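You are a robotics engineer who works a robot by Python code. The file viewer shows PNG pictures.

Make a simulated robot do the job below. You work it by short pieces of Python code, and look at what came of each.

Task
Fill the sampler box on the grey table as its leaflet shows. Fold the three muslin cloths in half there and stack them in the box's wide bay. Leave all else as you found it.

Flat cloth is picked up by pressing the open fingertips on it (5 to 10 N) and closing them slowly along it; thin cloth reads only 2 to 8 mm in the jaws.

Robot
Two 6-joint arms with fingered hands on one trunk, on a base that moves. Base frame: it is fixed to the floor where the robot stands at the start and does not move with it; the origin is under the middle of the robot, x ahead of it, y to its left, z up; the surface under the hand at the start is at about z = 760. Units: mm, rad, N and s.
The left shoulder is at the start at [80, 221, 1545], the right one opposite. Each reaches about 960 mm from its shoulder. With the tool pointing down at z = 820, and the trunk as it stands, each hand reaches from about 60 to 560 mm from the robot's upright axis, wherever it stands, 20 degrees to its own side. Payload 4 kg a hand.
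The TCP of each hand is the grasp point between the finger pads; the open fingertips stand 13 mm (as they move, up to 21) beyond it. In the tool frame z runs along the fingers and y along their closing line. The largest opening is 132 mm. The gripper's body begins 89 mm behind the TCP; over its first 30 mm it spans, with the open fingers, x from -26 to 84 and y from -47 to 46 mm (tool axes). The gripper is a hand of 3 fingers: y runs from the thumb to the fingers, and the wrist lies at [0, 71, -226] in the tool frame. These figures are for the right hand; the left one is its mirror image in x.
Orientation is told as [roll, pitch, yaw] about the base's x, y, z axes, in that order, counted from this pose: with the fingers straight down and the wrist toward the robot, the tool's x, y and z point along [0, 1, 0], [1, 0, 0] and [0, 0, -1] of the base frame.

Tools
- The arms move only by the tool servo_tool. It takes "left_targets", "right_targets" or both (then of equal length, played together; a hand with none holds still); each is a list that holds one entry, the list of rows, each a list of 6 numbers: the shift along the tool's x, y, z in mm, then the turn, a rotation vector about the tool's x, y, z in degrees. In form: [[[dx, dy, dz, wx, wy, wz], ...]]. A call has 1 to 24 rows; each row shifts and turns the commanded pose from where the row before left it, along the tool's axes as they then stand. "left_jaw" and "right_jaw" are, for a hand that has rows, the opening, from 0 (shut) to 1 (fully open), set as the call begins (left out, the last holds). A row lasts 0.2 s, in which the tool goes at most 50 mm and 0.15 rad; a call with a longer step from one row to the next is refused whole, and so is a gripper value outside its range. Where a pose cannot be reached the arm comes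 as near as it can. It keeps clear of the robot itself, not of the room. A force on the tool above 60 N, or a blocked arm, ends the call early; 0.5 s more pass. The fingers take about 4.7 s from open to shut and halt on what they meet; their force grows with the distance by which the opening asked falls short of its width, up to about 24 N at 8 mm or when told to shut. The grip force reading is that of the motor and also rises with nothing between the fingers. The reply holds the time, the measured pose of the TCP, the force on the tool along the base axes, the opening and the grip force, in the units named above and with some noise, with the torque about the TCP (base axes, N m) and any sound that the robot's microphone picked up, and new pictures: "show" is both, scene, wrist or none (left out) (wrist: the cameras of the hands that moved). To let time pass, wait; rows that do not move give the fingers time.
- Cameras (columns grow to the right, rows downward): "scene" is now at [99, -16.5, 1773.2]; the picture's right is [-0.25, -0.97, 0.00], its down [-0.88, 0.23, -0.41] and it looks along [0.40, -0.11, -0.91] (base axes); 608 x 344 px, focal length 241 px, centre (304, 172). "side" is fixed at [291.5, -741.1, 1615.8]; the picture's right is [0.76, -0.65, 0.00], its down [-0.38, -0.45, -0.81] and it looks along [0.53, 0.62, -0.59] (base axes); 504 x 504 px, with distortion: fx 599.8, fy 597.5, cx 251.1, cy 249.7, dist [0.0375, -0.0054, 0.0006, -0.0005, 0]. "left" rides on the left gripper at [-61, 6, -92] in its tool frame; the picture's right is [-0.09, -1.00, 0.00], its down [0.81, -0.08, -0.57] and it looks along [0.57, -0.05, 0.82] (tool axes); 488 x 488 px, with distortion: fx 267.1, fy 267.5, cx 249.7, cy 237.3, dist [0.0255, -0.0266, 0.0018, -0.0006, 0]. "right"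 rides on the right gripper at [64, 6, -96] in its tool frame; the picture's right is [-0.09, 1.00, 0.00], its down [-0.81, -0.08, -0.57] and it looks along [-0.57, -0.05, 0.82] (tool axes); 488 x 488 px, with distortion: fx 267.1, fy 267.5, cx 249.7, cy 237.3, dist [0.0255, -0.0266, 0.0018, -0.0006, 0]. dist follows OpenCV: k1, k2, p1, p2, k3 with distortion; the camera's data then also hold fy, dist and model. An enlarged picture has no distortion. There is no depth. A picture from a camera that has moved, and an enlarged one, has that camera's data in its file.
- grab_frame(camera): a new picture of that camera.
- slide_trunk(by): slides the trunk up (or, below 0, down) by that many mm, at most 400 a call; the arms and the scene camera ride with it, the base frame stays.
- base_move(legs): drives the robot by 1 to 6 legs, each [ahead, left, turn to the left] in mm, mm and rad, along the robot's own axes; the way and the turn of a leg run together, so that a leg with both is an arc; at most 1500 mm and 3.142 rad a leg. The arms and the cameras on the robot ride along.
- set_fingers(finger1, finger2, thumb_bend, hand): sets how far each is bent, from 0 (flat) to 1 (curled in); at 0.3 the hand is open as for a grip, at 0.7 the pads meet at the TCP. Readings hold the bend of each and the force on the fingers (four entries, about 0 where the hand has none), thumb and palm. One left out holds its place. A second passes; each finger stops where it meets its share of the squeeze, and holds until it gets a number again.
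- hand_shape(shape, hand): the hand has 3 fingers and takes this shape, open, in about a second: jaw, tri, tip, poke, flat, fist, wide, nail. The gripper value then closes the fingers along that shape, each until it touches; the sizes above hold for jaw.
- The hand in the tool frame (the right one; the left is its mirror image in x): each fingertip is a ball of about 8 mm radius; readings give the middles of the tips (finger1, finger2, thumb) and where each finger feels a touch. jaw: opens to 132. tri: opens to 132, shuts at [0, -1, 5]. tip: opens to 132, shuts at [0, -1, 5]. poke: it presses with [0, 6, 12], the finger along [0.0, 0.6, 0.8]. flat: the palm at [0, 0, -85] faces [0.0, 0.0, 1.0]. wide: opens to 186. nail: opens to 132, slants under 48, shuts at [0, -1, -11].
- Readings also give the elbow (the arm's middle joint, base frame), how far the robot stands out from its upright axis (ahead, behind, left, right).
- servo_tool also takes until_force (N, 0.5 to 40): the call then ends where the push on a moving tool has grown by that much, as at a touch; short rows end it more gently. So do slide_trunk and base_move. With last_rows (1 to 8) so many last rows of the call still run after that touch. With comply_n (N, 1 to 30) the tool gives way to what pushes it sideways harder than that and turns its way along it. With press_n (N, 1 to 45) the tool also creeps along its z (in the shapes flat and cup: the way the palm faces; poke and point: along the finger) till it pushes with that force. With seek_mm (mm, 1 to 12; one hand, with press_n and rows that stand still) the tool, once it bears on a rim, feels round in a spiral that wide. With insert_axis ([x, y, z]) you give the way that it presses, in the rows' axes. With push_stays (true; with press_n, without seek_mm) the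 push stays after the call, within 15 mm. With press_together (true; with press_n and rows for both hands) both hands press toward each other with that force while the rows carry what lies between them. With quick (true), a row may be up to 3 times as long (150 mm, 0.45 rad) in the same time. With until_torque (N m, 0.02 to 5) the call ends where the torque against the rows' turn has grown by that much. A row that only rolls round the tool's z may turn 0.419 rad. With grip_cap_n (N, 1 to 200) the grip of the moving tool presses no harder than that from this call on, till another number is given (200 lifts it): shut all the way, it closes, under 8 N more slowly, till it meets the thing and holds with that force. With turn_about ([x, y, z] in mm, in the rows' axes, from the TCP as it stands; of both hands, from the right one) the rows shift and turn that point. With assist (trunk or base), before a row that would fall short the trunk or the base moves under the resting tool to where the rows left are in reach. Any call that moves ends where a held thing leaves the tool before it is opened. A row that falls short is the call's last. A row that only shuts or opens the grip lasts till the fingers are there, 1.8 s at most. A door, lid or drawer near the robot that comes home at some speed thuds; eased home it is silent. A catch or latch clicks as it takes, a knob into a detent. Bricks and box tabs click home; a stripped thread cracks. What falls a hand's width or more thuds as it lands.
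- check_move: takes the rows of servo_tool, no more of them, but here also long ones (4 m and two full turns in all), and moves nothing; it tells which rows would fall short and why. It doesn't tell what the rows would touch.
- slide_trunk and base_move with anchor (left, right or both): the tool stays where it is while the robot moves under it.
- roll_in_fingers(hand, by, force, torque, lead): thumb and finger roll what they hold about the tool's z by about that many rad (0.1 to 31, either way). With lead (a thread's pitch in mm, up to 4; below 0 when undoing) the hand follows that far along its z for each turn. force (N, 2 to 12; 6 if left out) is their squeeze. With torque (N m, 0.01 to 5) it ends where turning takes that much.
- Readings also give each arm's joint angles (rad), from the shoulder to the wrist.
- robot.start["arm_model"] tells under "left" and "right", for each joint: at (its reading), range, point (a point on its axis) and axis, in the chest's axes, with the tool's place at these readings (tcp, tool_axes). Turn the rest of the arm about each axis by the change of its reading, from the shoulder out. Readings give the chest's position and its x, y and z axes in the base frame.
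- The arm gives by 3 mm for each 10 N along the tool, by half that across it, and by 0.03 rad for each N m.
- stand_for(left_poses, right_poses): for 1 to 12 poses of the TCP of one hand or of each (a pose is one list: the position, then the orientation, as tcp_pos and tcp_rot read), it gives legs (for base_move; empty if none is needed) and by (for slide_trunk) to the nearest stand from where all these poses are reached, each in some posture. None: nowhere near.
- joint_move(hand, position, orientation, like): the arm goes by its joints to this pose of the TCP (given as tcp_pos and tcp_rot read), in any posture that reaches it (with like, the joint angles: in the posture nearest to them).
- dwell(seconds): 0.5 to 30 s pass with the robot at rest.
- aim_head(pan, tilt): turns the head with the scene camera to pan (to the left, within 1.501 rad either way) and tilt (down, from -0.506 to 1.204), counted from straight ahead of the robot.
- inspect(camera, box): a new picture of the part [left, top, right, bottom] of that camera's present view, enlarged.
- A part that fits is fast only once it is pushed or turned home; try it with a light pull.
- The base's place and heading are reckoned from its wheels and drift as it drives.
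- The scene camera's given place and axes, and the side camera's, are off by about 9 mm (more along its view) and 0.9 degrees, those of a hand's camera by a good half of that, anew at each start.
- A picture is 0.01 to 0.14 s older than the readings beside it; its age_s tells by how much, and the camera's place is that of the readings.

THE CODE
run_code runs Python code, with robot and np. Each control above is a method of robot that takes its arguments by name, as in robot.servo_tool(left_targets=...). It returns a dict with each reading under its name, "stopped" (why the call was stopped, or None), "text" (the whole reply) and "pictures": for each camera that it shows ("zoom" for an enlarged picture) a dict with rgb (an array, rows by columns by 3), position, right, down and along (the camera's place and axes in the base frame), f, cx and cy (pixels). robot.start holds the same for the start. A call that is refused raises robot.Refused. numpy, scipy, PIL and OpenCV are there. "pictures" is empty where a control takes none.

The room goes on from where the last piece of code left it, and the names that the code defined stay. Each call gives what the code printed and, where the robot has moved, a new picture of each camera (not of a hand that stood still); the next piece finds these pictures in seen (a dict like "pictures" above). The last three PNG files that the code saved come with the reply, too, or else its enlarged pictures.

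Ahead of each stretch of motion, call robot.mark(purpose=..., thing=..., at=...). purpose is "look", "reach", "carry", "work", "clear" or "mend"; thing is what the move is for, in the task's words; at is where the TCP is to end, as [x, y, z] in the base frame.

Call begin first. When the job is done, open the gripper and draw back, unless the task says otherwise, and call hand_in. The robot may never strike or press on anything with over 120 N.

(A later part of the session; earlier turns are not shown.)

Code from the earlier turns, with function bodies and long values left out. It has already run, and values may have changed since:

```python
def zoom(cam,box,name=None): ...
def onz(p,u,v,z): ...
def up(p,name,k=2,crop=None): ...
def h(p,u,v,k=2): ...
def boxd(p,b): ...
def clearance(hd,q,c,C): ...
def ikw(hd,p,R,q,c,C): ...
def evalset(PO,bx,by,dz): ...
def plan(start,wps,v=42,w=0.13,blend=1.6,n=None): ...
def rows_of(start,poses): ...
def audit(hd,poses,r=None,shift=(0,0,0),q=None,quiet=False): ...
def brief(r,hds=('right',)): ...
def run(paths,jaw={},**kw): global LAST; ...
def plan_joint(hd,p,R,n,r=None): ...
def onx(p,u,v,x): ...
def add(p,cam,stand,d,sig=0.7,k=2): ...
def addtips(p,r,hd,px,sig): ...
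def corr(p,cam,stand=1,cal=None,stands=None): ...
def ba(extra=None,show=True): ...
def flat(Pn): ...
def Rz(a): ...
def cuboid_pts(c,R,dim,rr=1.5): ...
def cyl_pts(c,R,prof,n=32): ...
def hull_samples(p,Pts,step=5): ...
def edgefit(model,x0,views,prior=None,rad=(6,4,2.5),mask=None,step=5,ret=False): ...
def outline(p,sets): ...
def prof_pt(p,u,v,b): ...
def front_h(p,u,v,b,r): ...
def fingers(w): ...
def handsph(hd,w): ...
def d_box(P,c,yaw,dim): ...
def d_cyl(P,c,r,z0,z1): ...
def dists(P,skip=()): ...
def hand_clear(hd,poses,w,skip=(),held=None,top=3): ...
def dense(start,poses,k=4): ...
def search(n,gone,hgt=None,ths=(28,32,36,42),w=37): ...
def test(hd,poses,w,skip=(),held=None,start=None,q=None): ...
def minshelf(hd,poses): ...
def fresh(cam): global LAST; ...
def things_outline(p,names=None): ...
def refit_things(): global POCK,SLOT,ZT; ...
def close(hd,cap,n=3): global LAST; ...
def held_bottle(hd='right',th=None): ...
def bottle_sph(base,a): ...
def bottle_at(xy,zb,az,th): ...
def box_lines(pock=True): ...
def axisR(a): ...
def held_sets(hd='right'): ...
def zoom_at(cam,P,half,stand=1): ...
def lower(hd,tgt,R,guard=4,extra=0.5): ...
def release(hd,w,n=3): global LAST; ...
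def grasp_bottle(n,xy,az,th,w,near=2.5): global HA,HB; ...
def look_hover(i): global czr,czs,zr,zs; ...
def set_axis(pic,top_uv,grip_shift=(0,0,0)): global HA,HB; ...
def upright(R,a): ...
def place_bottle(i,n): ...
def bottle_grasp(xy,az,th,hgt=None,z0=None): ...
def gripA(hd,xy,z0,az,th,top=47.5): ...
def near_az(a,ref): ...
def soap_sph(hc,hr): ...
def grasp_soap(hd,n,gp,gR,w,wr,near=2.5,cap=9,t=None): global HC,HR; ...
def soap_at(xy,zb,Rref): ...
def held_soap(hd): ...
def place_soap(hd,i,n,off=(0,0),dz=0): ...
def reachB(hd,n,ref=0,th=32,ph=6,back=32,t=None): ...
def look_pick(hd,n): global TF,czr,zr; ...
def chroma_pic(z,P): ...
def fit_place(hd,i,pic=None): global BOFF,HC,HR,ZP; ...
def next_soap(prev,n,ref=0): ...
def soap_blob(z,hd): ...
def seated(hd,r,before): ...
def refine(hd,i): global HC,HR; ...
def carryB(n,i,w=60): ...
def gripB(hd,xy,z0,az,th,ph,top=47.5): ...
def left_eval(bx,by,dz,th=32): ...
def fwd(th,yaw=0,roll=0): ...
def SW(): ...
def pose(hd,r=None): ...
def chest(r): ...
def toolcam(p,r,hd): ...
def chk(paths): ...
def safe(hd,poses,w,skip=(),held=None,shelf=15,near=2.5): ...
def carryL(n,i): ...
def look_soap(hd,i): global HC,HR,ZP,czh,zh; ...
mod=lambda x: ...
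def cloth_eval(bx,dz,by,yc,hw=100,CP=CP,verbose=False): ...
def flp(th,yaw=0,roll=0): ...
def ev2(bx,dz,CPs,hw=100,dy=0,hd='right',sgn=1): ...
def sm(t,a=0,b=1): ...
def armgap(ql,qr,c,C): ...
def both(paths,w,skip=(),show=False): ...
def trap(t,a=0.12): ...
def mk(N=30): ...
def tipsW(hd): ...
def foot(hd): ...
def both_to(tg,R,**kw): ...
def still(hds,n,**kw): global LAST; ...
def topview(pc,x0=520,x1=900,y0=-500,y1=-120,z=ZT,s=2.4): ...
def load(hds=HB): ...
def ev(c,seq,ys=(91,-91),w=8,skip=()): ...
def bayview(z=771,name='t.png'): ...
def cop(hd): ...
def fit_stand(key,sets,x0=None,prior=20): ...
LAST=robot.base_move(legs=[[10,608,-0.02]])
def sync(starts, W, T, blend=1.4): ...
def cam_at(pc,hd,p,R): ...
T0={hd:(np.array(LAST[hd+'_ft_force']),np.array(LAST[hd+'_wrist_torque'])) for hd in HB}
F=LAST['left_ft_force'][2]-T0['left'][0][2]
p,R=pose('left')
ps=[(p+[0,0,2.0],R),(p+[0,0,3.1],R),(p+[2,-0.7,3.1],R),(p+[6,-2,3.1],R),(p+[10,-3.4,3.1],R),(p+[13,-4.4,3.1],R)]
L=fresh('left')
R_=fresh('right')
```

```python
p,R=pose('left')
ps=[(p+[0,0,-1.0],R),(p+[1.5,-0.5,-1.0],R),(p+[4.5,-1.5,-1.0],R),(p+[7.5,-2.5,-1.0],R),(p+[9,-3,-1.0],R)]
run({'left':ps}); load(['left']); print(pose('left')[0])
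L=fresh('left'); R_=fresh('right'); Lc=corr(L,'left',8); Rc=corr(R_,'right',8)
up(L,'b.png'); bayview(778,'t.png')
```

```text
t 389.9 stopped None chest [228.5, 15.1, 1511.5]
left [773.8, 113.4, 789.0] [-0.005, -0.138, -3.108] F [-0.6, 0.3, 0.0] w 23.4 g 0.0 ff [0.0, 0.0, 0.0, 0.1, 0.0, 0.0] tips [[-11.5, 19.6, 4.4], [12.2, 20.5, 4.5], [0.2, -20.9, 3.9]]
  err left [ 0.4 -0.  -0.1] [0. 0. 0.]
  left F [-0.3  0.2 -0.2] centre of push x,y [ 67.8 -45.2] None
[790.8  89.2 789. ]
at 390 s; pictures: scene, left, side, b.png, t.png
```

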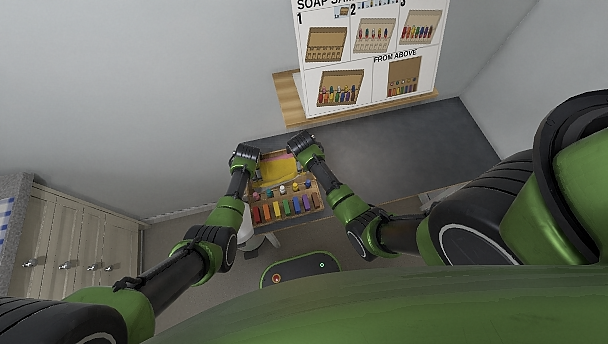

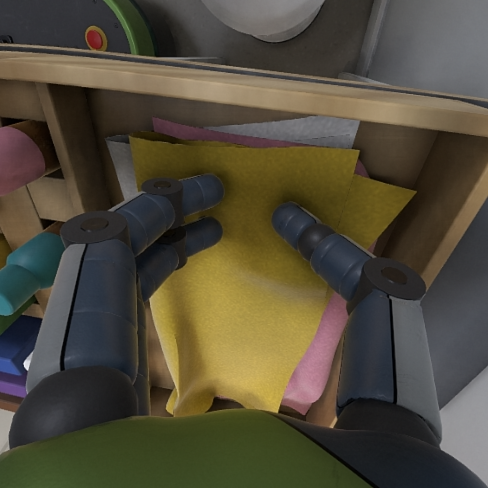

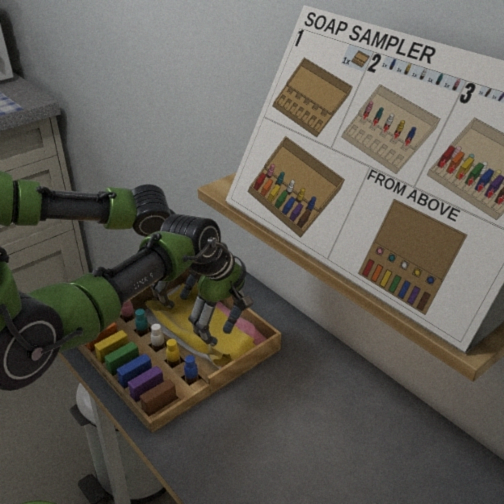

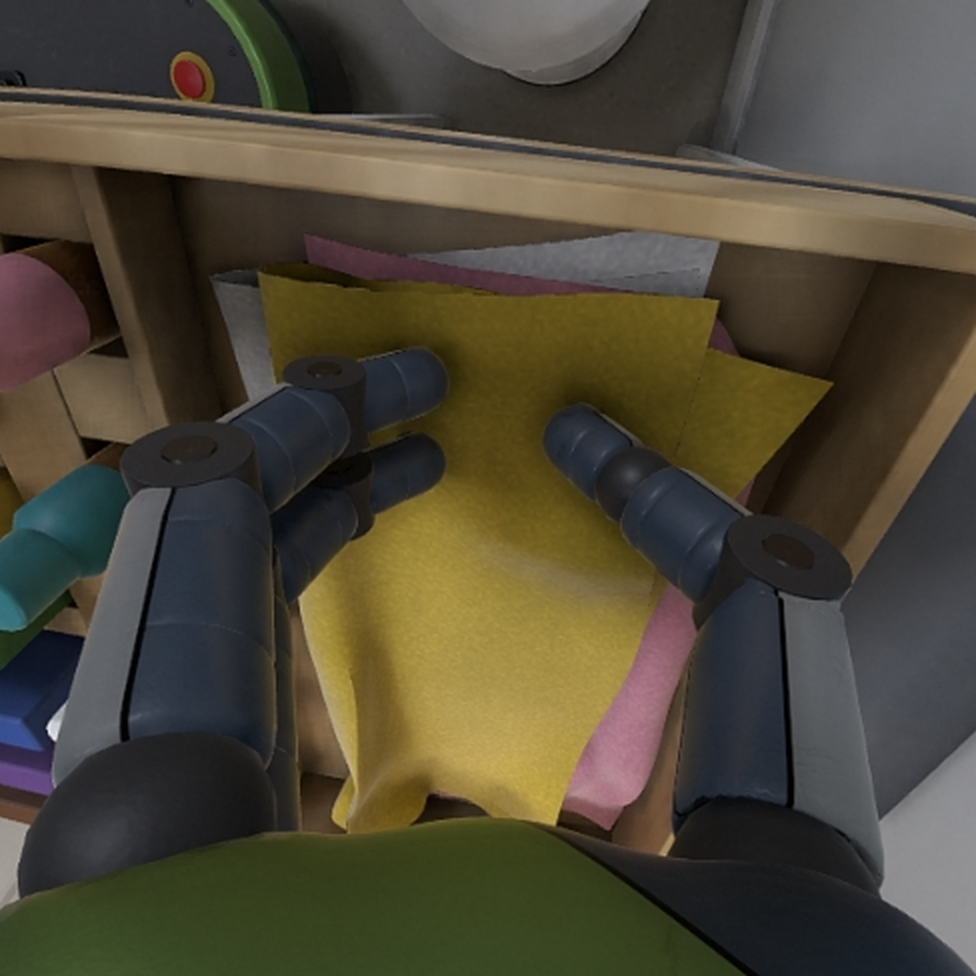

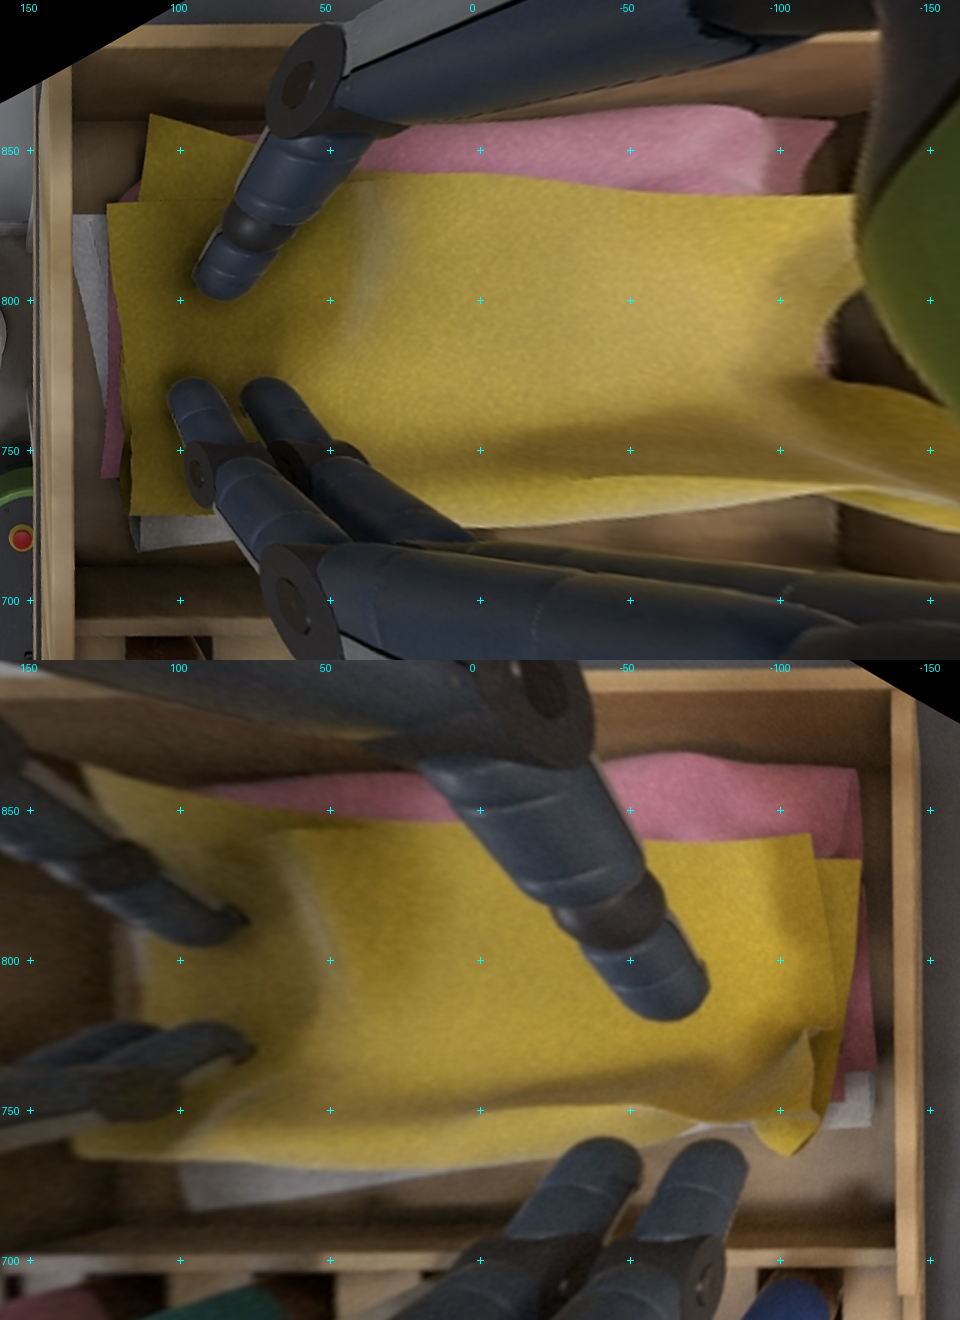

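```python
p,R=pose('left')
ps=[(p+[d,-d*0.33,0],R) for d in (1.5,4.5,8,11,13)]
print(hand_clear('left',ps,24,('table',)))
run({'left':ps}); load(['left']); print(pose('left')[0])
L=fresh('left'); R_=fresh('right'); Lc=corr(L,'left',8); Rc=corr(R_,'right',8)
up(L,'b.png'); bayview(778,'t.png')
```

```text
[('box back', 6.7), ('box L', 29.8), ('box low', 47.6)]
t 391.3 stopped None chest [228.6, 15.2, 1511.5]
left [786.8, 109.1, 788.8] [-0.005, -0.138, -3.108] F [-0.6, -0.1, -0.1] w 23.2 g 0.0 ff [0.0, 0.0, 0.1, 0.0, 0.0, 0.0] tips [[-11.5, 19.6, 4.4], [12.2, 20.5, 4.5], [0.2, -20.9, 3.9]]
  err left [-0.1 -0.4 -0.2] [0. 0. 0.]
  left F [-0.3 -0.2 -0.3] centre of push x,y [ 27.8 105.2] None
[803.7  84.5 788.8]
at 391 s; pictures: scene, left, side, b.png, t.png
```

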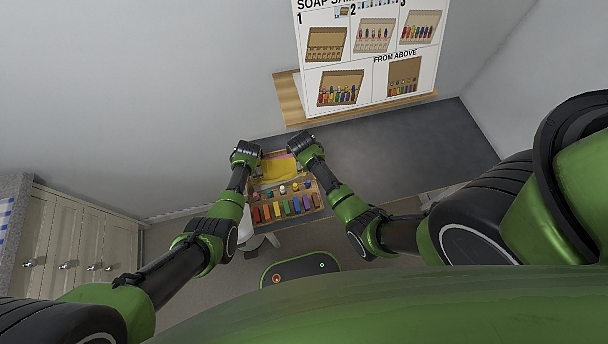

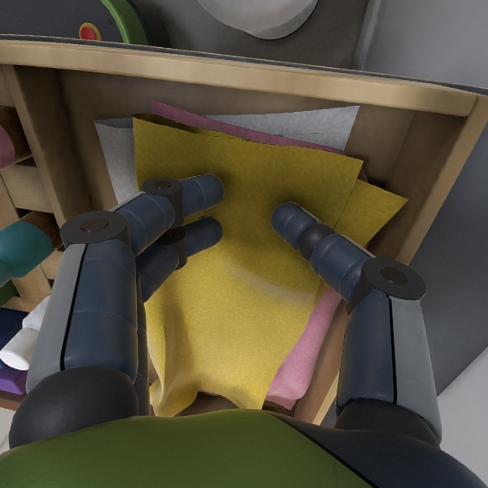

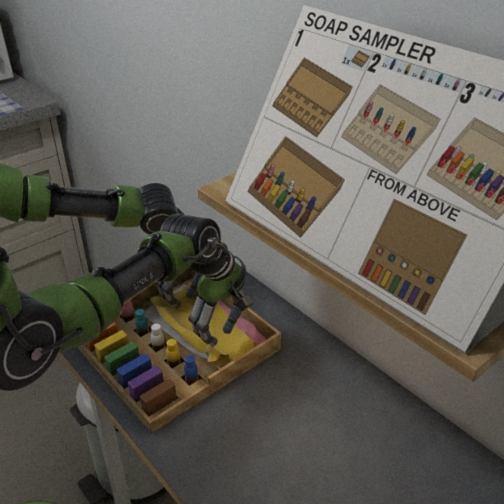

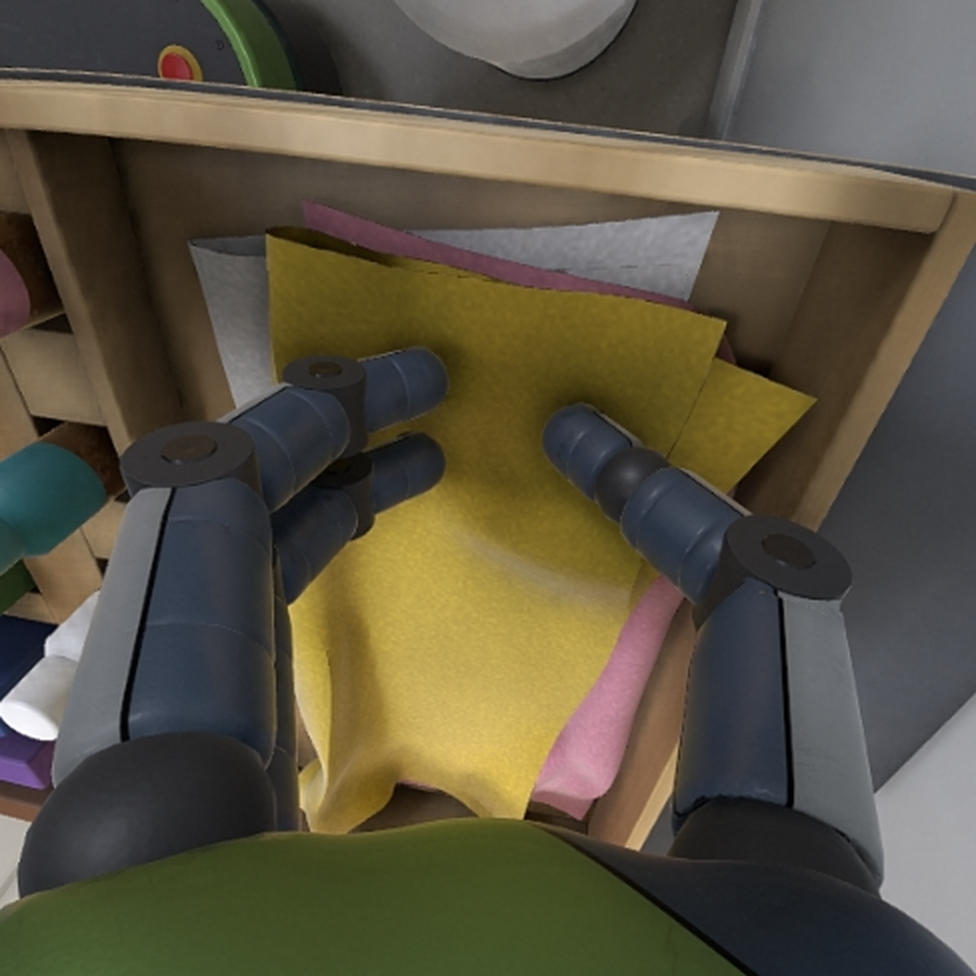

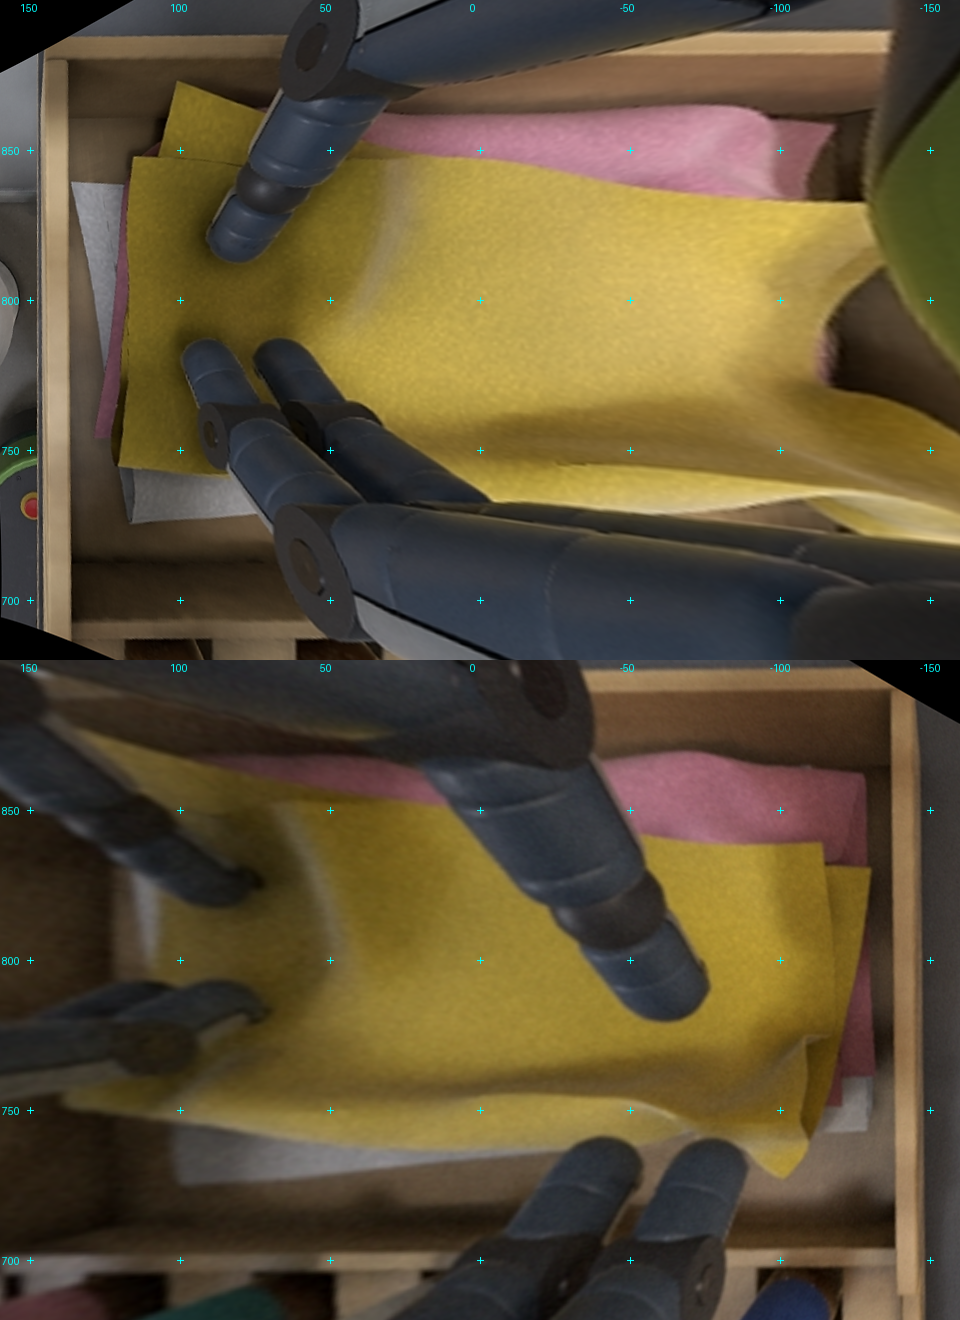

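```python
p,R=pose('left'); z0=p[2]
off=[(0,0,-1.2),(-3,1,-1.2),(-8,2.5,-1.2),(-13,4,-1.2),(-15,4.5,-1.2),(-15,4.5,1.8),(-22,7,2.2),(-28,9,2.0),(-28,9,0.35),(-26,8.3,0.35),(-22,7,0.35),(-18,5.6,0.35),(-16,5,0.35)]
run({'left':[(p+np.array(o,float),R) for o in off]}); load(['left']); print(pose('left')[0])
L=fresh('left'); R_=fresh('right'); Lc=corr(L,'left',8); Rc=corr(R_,'right',8)
up(L,'b.png'); bayview(778,'t.png')
```

```text
t 394.2 stopped None chest [228.6, 15.1, 1511.5]
left [771.3, 114.0, 789.1] [-0.005, -0.138, -3.108] F [-0.3, -0.5, 0.3] w 24.1 g 0.1 ff [0.1, 0.1, 0.1, 0.0, 0.1, 0.0] tips [[-11.5, 19.6, 4.4], [12.2, 20.5, 4.5], [0.7, -21.6, 3.5]]
  err left [ 0.7  0.4 -0. ] [0. 0. 0.]
  left F [ 0.  -0.6  0.1] centre of push x,y [ 20.  215.6] None
[788.4  89.9 789.1]
at 394 s; pictures: scene, left, side, b.png, t.png
```

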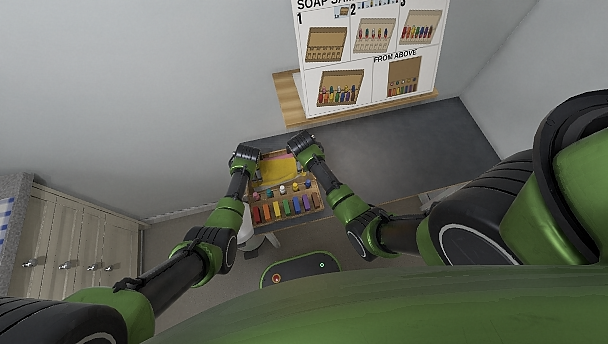

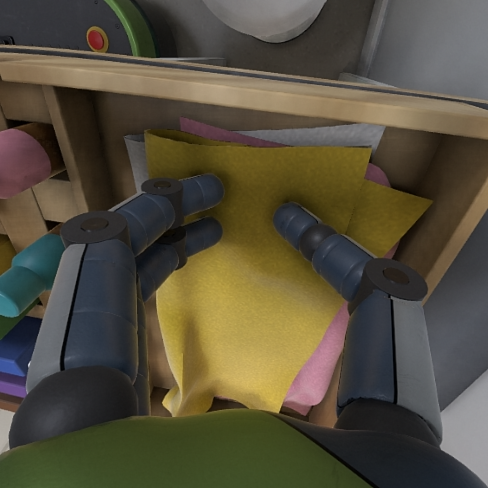

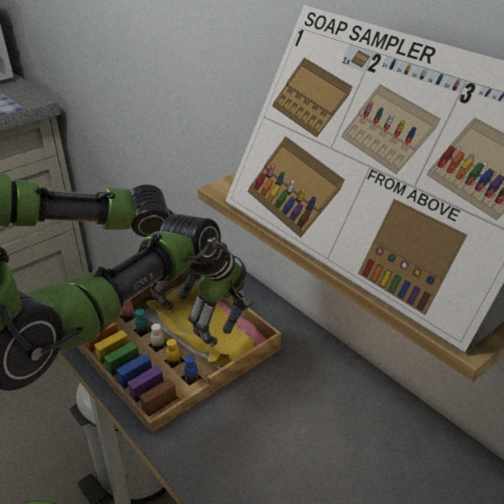

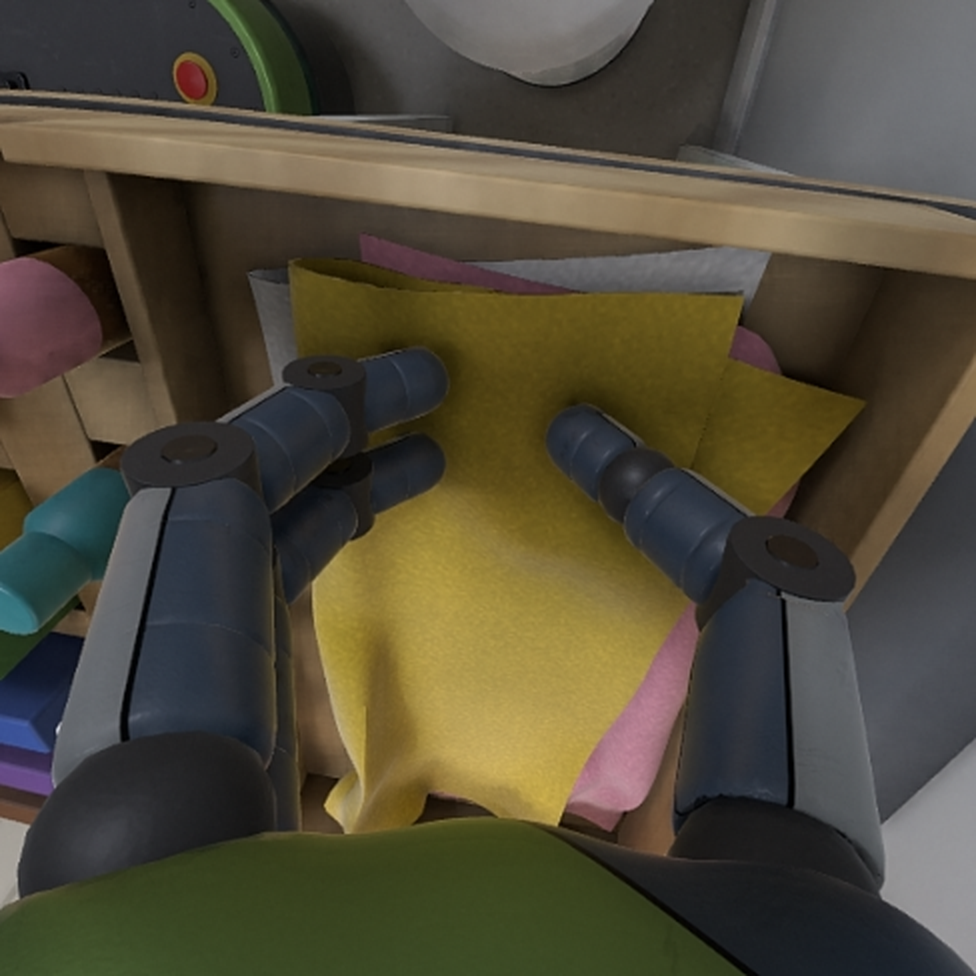

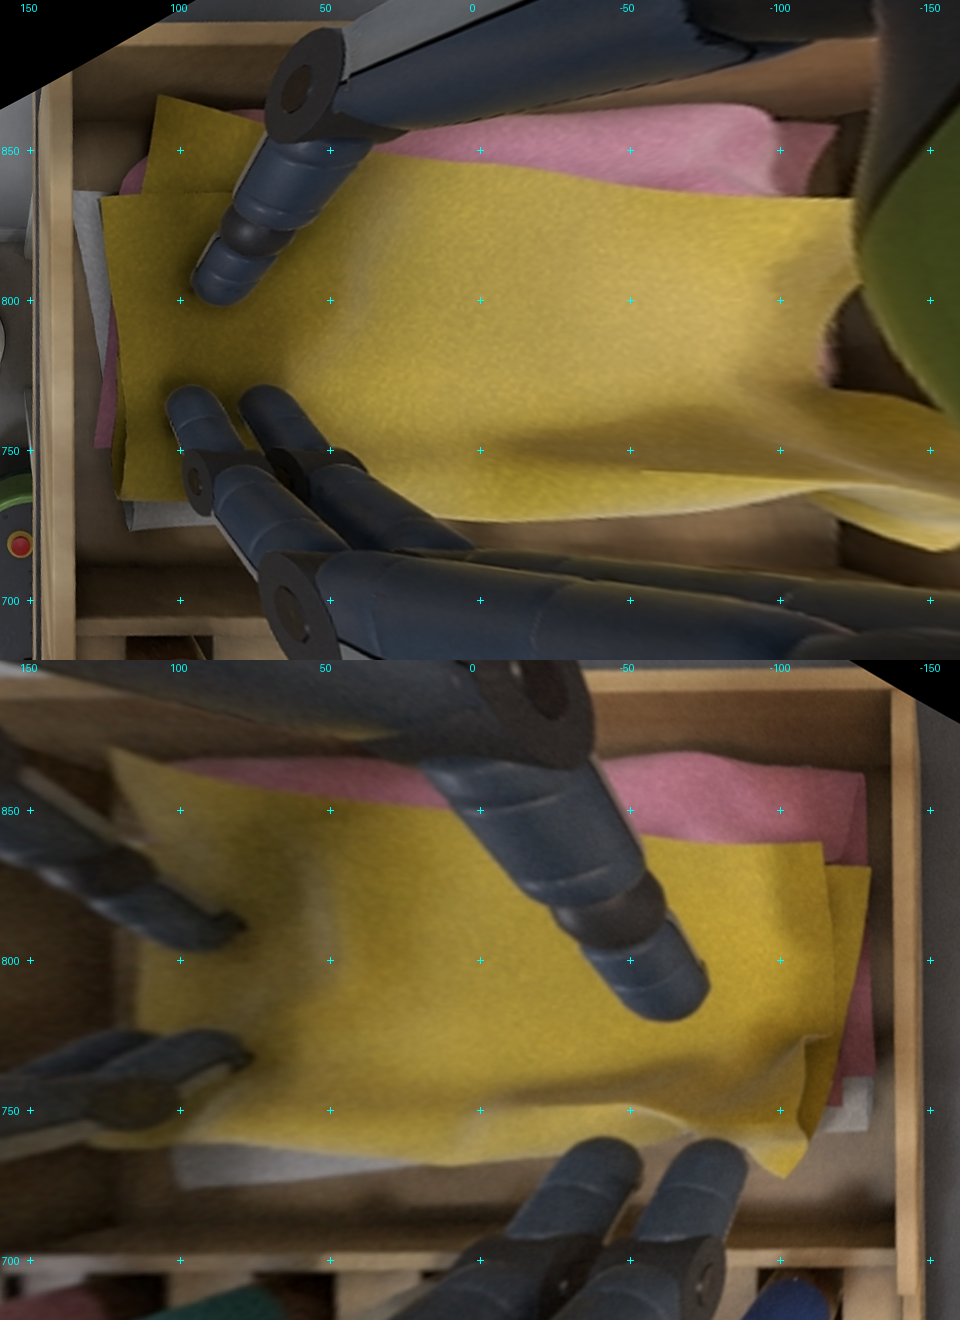

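```python
zr=zoom('right',[195,100,315,220]); up(zr,'a.png')
zs=zoom('side',[195,325,255,385]); up(zs,'b.png')
zl=zoom('left',[140,330,240,430]); up(zl,'c.png')
print([onz(*h(Lc,742,295),z).round(1) for z in (775,779)],[onz(*h(Lc,865,403),z).round(1) for z in (780,785,790)])
```

```text
[array([834.9, 126.1, 775. ]), array([833.7, 127.1, 779. ])] [array([867.3, 107.9, 780. ]), array([864.4, 109.9, 785. ]), array([861.4, 111.9, 790. ])]
at 394 s; pictures: a.png, b.png, c.png
```

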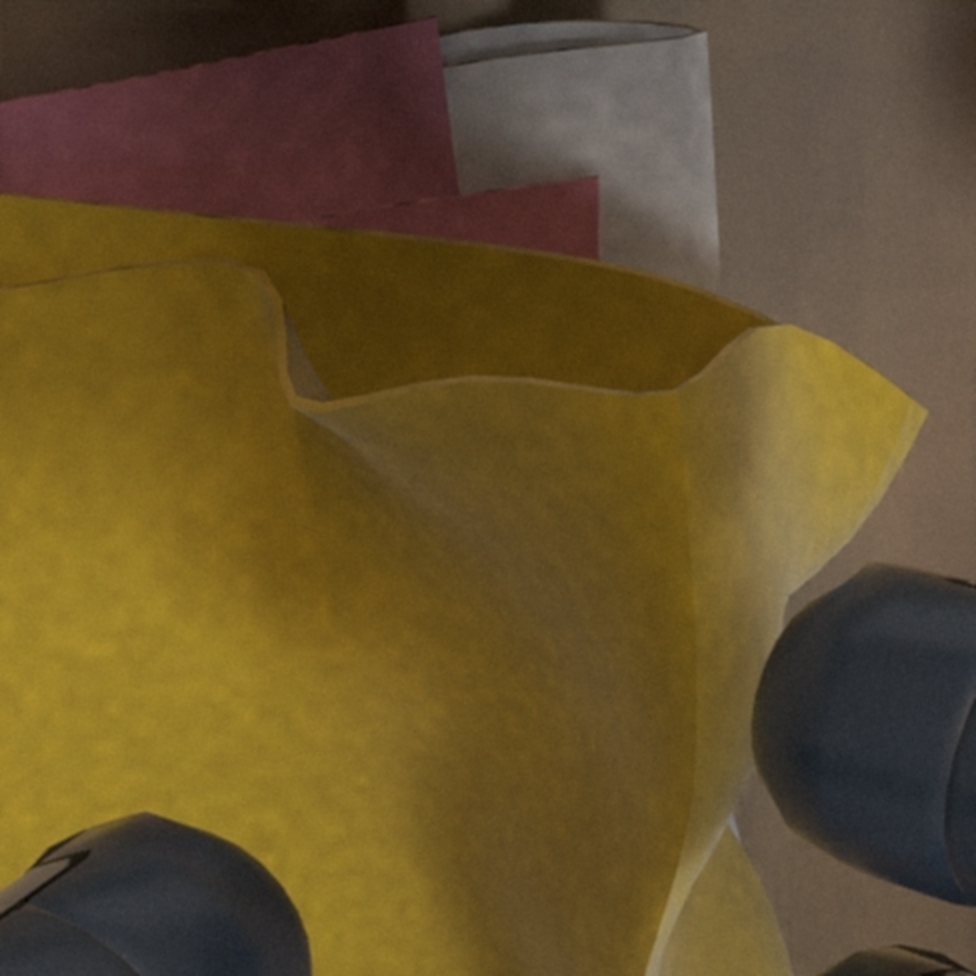

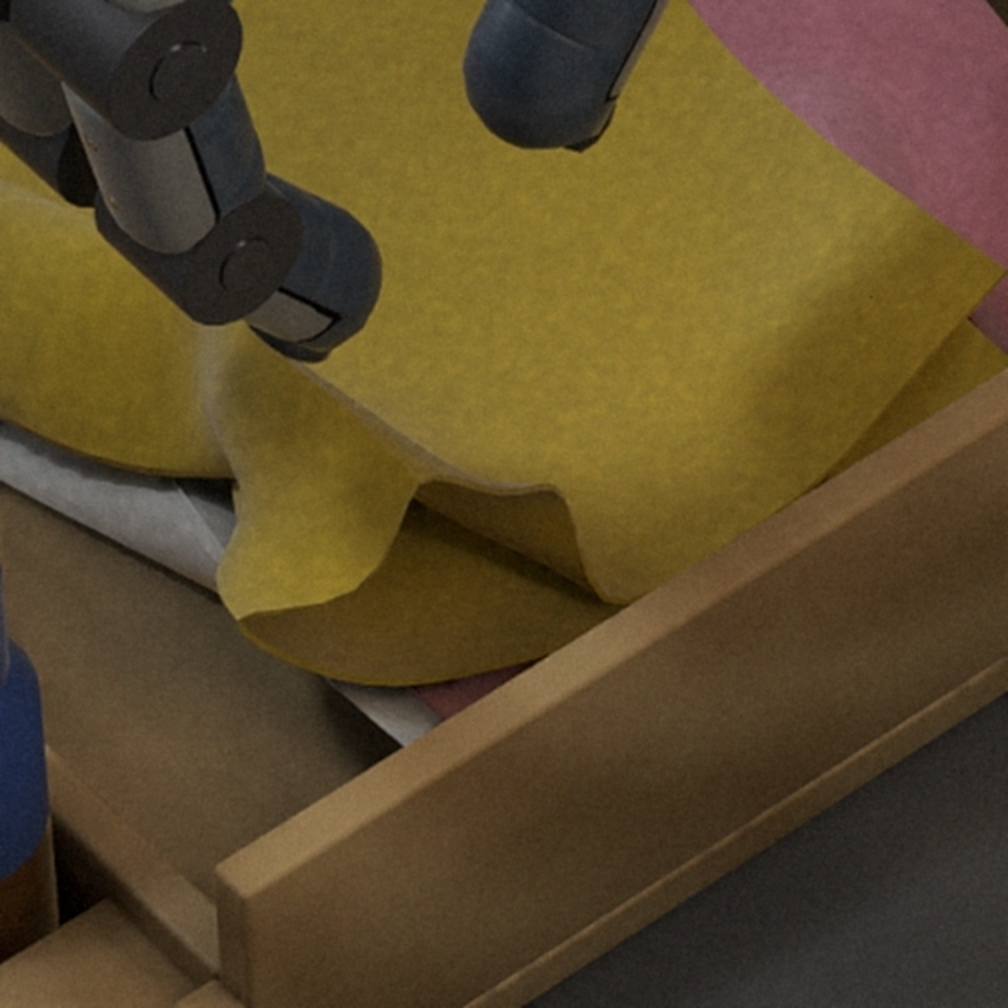

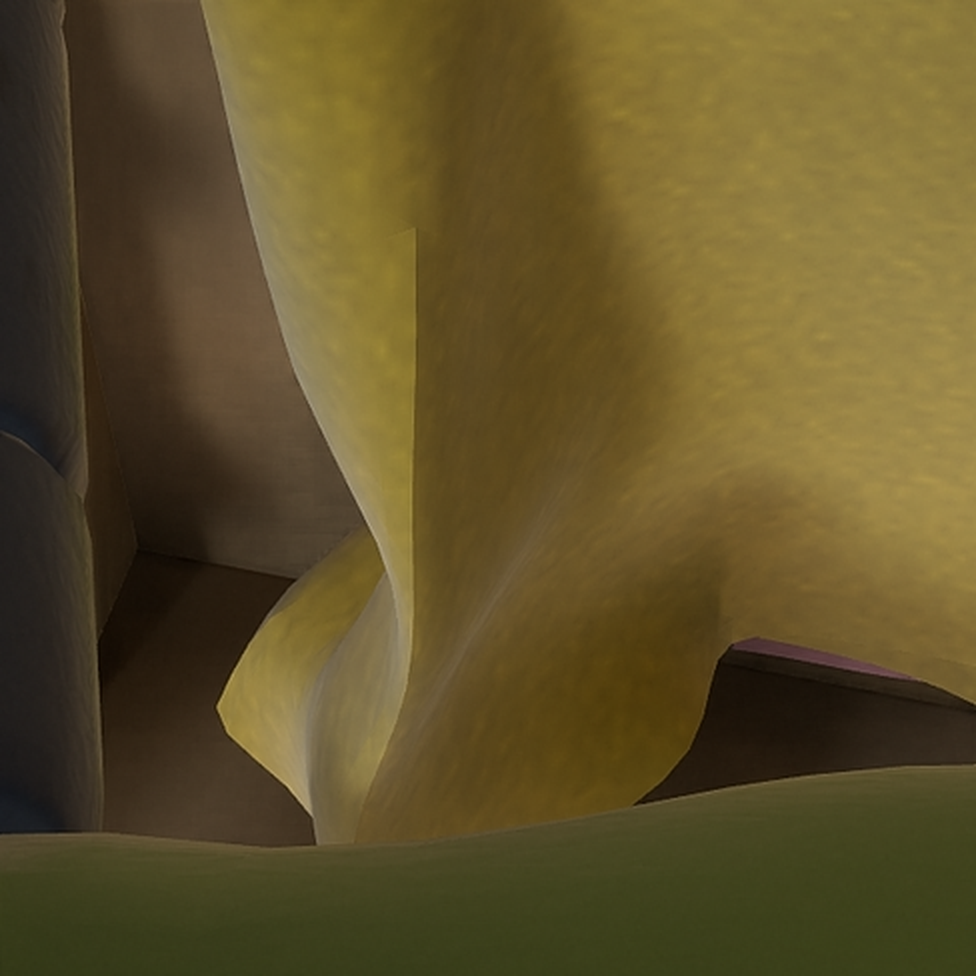

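```python
for th in (-4,-8,-12):
    for x in (745,738,732):
        print(th,x,hand_clear('right',[(np.array([x,-102,791.]),flp(th))],6,('table',)))
WG={'right':[((778,-101,818),flp(-4)),((778,-102,803),flp(-5)),((758,-102,799),flp(-8)),((738,-102,791),flp(-11)),((742,-102,822),flp(-7))]}
PG=sync({'right':pose('right')},WG,[3,2,3.5,3.5,3])
both(PG,6,skip=('table',))
```

```text
-4 745 [('blue bottle', 0.9), ('box low', 10.6), ('box R', 15.9)]
-4 738 [('blue bottle', -5.1), ('box low', 5.8), ('box R', 15.9)]
-4 732 [('blue bottle', -9.3), ('box low', 1.7), ('yellow bottle', 15.9)]
-8 745 [('blue bottle', 4.7), ('box low', 12.5), ('box R', 16.2)]
-8 738 [('blue bottle', -1.5), ('box low', 7.5), ('box R', 16.2)]
-8 732 [('blue bottle', -6.9), ('box low', 3.2), ('box R', 16.2)]
-12 745 [('blue bottle', 8.3), ('box low', 14.2), ('box R', 16.3)]
-12 738 [('blue bottle', 1.6), ('box low', 8.8), ('box R', 16.3)]
-12 732 [('blue bottle', -3.8), ('box low', 4.1), ('box R', 16.3)]
rows 17 ikerr 0.0 margin 0.22 dq 0.05 armgap 73 {'shelf': 0, 'leaf': 28, 'wall': 145, 'wallR': 729}
   right step 10.1 1.3 [('blue bottle', 2.4), ('box low', 10.7), ('box R', 16.4)]
   check_move True
at 394 s; pictures: scene, side
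```

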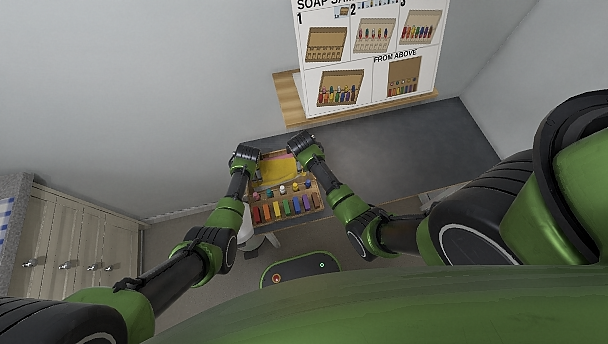

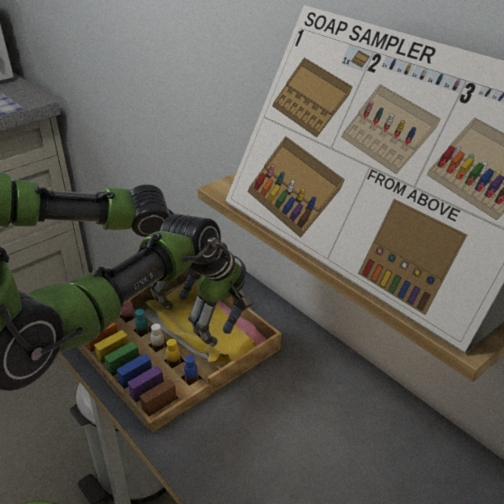

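```python
WG={'right':[((772,-101,822),flp(-4)),((775,-102,811),flp(-4)),((766,-102,799),flp(-5)),((754,-102,792.5),flp(-6))]}
PG=sync({'right':pose('right')},WG,[2.5,1.5,3,3])
both(PG,24,skip=('table',))
c,C=chest(LAST); q=np.array(LAST['right_joint angles'],float)
for p,R in PG['right']:
    q,_=ikw('right',p,R,q,c,C); tp=np.array(LAST['right_fingertips'])@R.T+p
    print(p.round(1),clearance('right',q,c,C)['shelf'],hand_clear('right',[(p,R)],24,('table',),top=2),(tp[:,[0,2]]-[0,8]).round(0).tolist())
```

```text
rows 12 ikerr 0.0 margin 0.23 dq 0.04 armgap 73 {'shelf': 0, 'leaf': 29, 'wall': 150, 'wallR': 733}
   right step 7.8 0.8 [('blue bottle', 10.0), ('box low', 15.8), ('box R', 16.4)]
   check_move True
[765.9 -93.8 837.2] 0 [('blue bottle', 33.2), ('box R', 36.6)] [[745.0, 827.0], [746.0, 826.0], [786.0, 824.0]]
[768.3 -96.7 831.1] 5 [('box R', 30.4), ('blue bottle', 32.0)] [[748.0, 820.0], [748.0, 820.0], [788.0, 818.0]]
[771.  -99.7 824.4] 12 [('box R', 24.2), ('blue bottle', 32.2)] [[750.0, 813.0], [751.0, 813.0], [791.0, 812.0]]
[ 773.2 -101.4  817.6] 17 [('box R', 19.9), ('blue bottle', 32.7)] [[753.0, 806.0], [753.0, 806.0], [793.0, 805.0]]
[ 774.1 -101.9  811.3] 21 [('box R', 18.2), ('blue bottle', 32.0)] [[753.0, 800.0], [754.0, 800.0], [794.0, 799.0]]
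[ 772. -102.  807.] 25 [('box R', 17.7), ('blue bottle', 29.1)] [[751.0, 796.0], [752.0, 795.0], [792.0, 794.0]]
[ 769.1 -102.   803.2] 29 [('box R', 17.4), ('blue bottle', 25.8)] [[748.0, 792.0], [749.0, 792.0], [789.0, 790.0]]
[ 766.2 -102.   799.7] 33 [('box R', 17.0), ('blue bottle', 22.3)] [[745.0, 789.0], [746.0, 788.0], [786.0, 787.0]]
[ 762.6 -102.   797.2] 36 [('box R', 16.8), ('blue bottle', 18.6)] [[742.0, 786.0], [742.0, 786.0], [783.0, 784.0]]
[ 758.8 -102.   795.1] 39 [('blue bottle', 14.8), ('box R', 16.6)] [[738.0, 784.0], [738.0, 784.0], [779.0, 782.0]]
[ 755.3 -102.   793.2] 41 [('blue bottle', 11.4), ('box R', 16.4)] [[735.0, 783.0], [735.0, 782.0], [775.0, 780.0]]
[ 754.  -102.   792.5] 42 [('blue bottle', 10.0), ('box low', 15.8)] [[733.0, 782.0], [734.0, 781.0], [774.0, 779.0]]
at 394 s; pictures: scene, side
```

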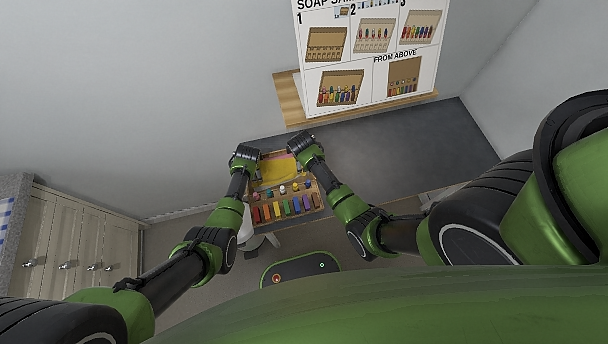

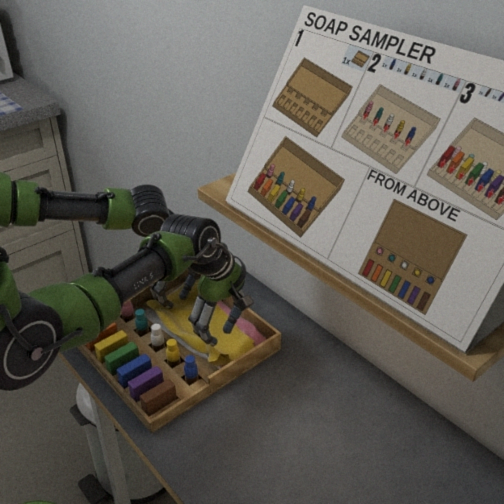

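```python
robot.mark(purpose='work',thing='yellow muslin cloth',at=[754,-102,792])
run(PG)
L=fresh('left'); R_=fresh('right'); Lc=corr(L,'left',8); Rc=corr(R_,'right',8)
up(R_,'b.png'); bayview(778,'t.png'); zs=zoom('side',[175,305,265,395]); up(zs,'a.png')
```

```text
t 396.9 stopped None chest [228.3, 15.1, 1511.5]
right [743.4, -78.1, 792.4] [-0.003, -0.096, -3.108] F [0.5, 0.3, -0.3] w 24.1 g 0.2 ff [0.0, 0.1, 0.0, 0.0, 0.0, 0.0] tips [[11.5, 20.4, 4.8], [-12.1, 19.9, 5.2], [0.6, -20.4, 3.3]]
  err right [ 0.3  0.8 -0.1] [ 0.2 -0.5  0.1]
at 397 s; pictures: scene, right, side, b.png, t.png, a.png
```

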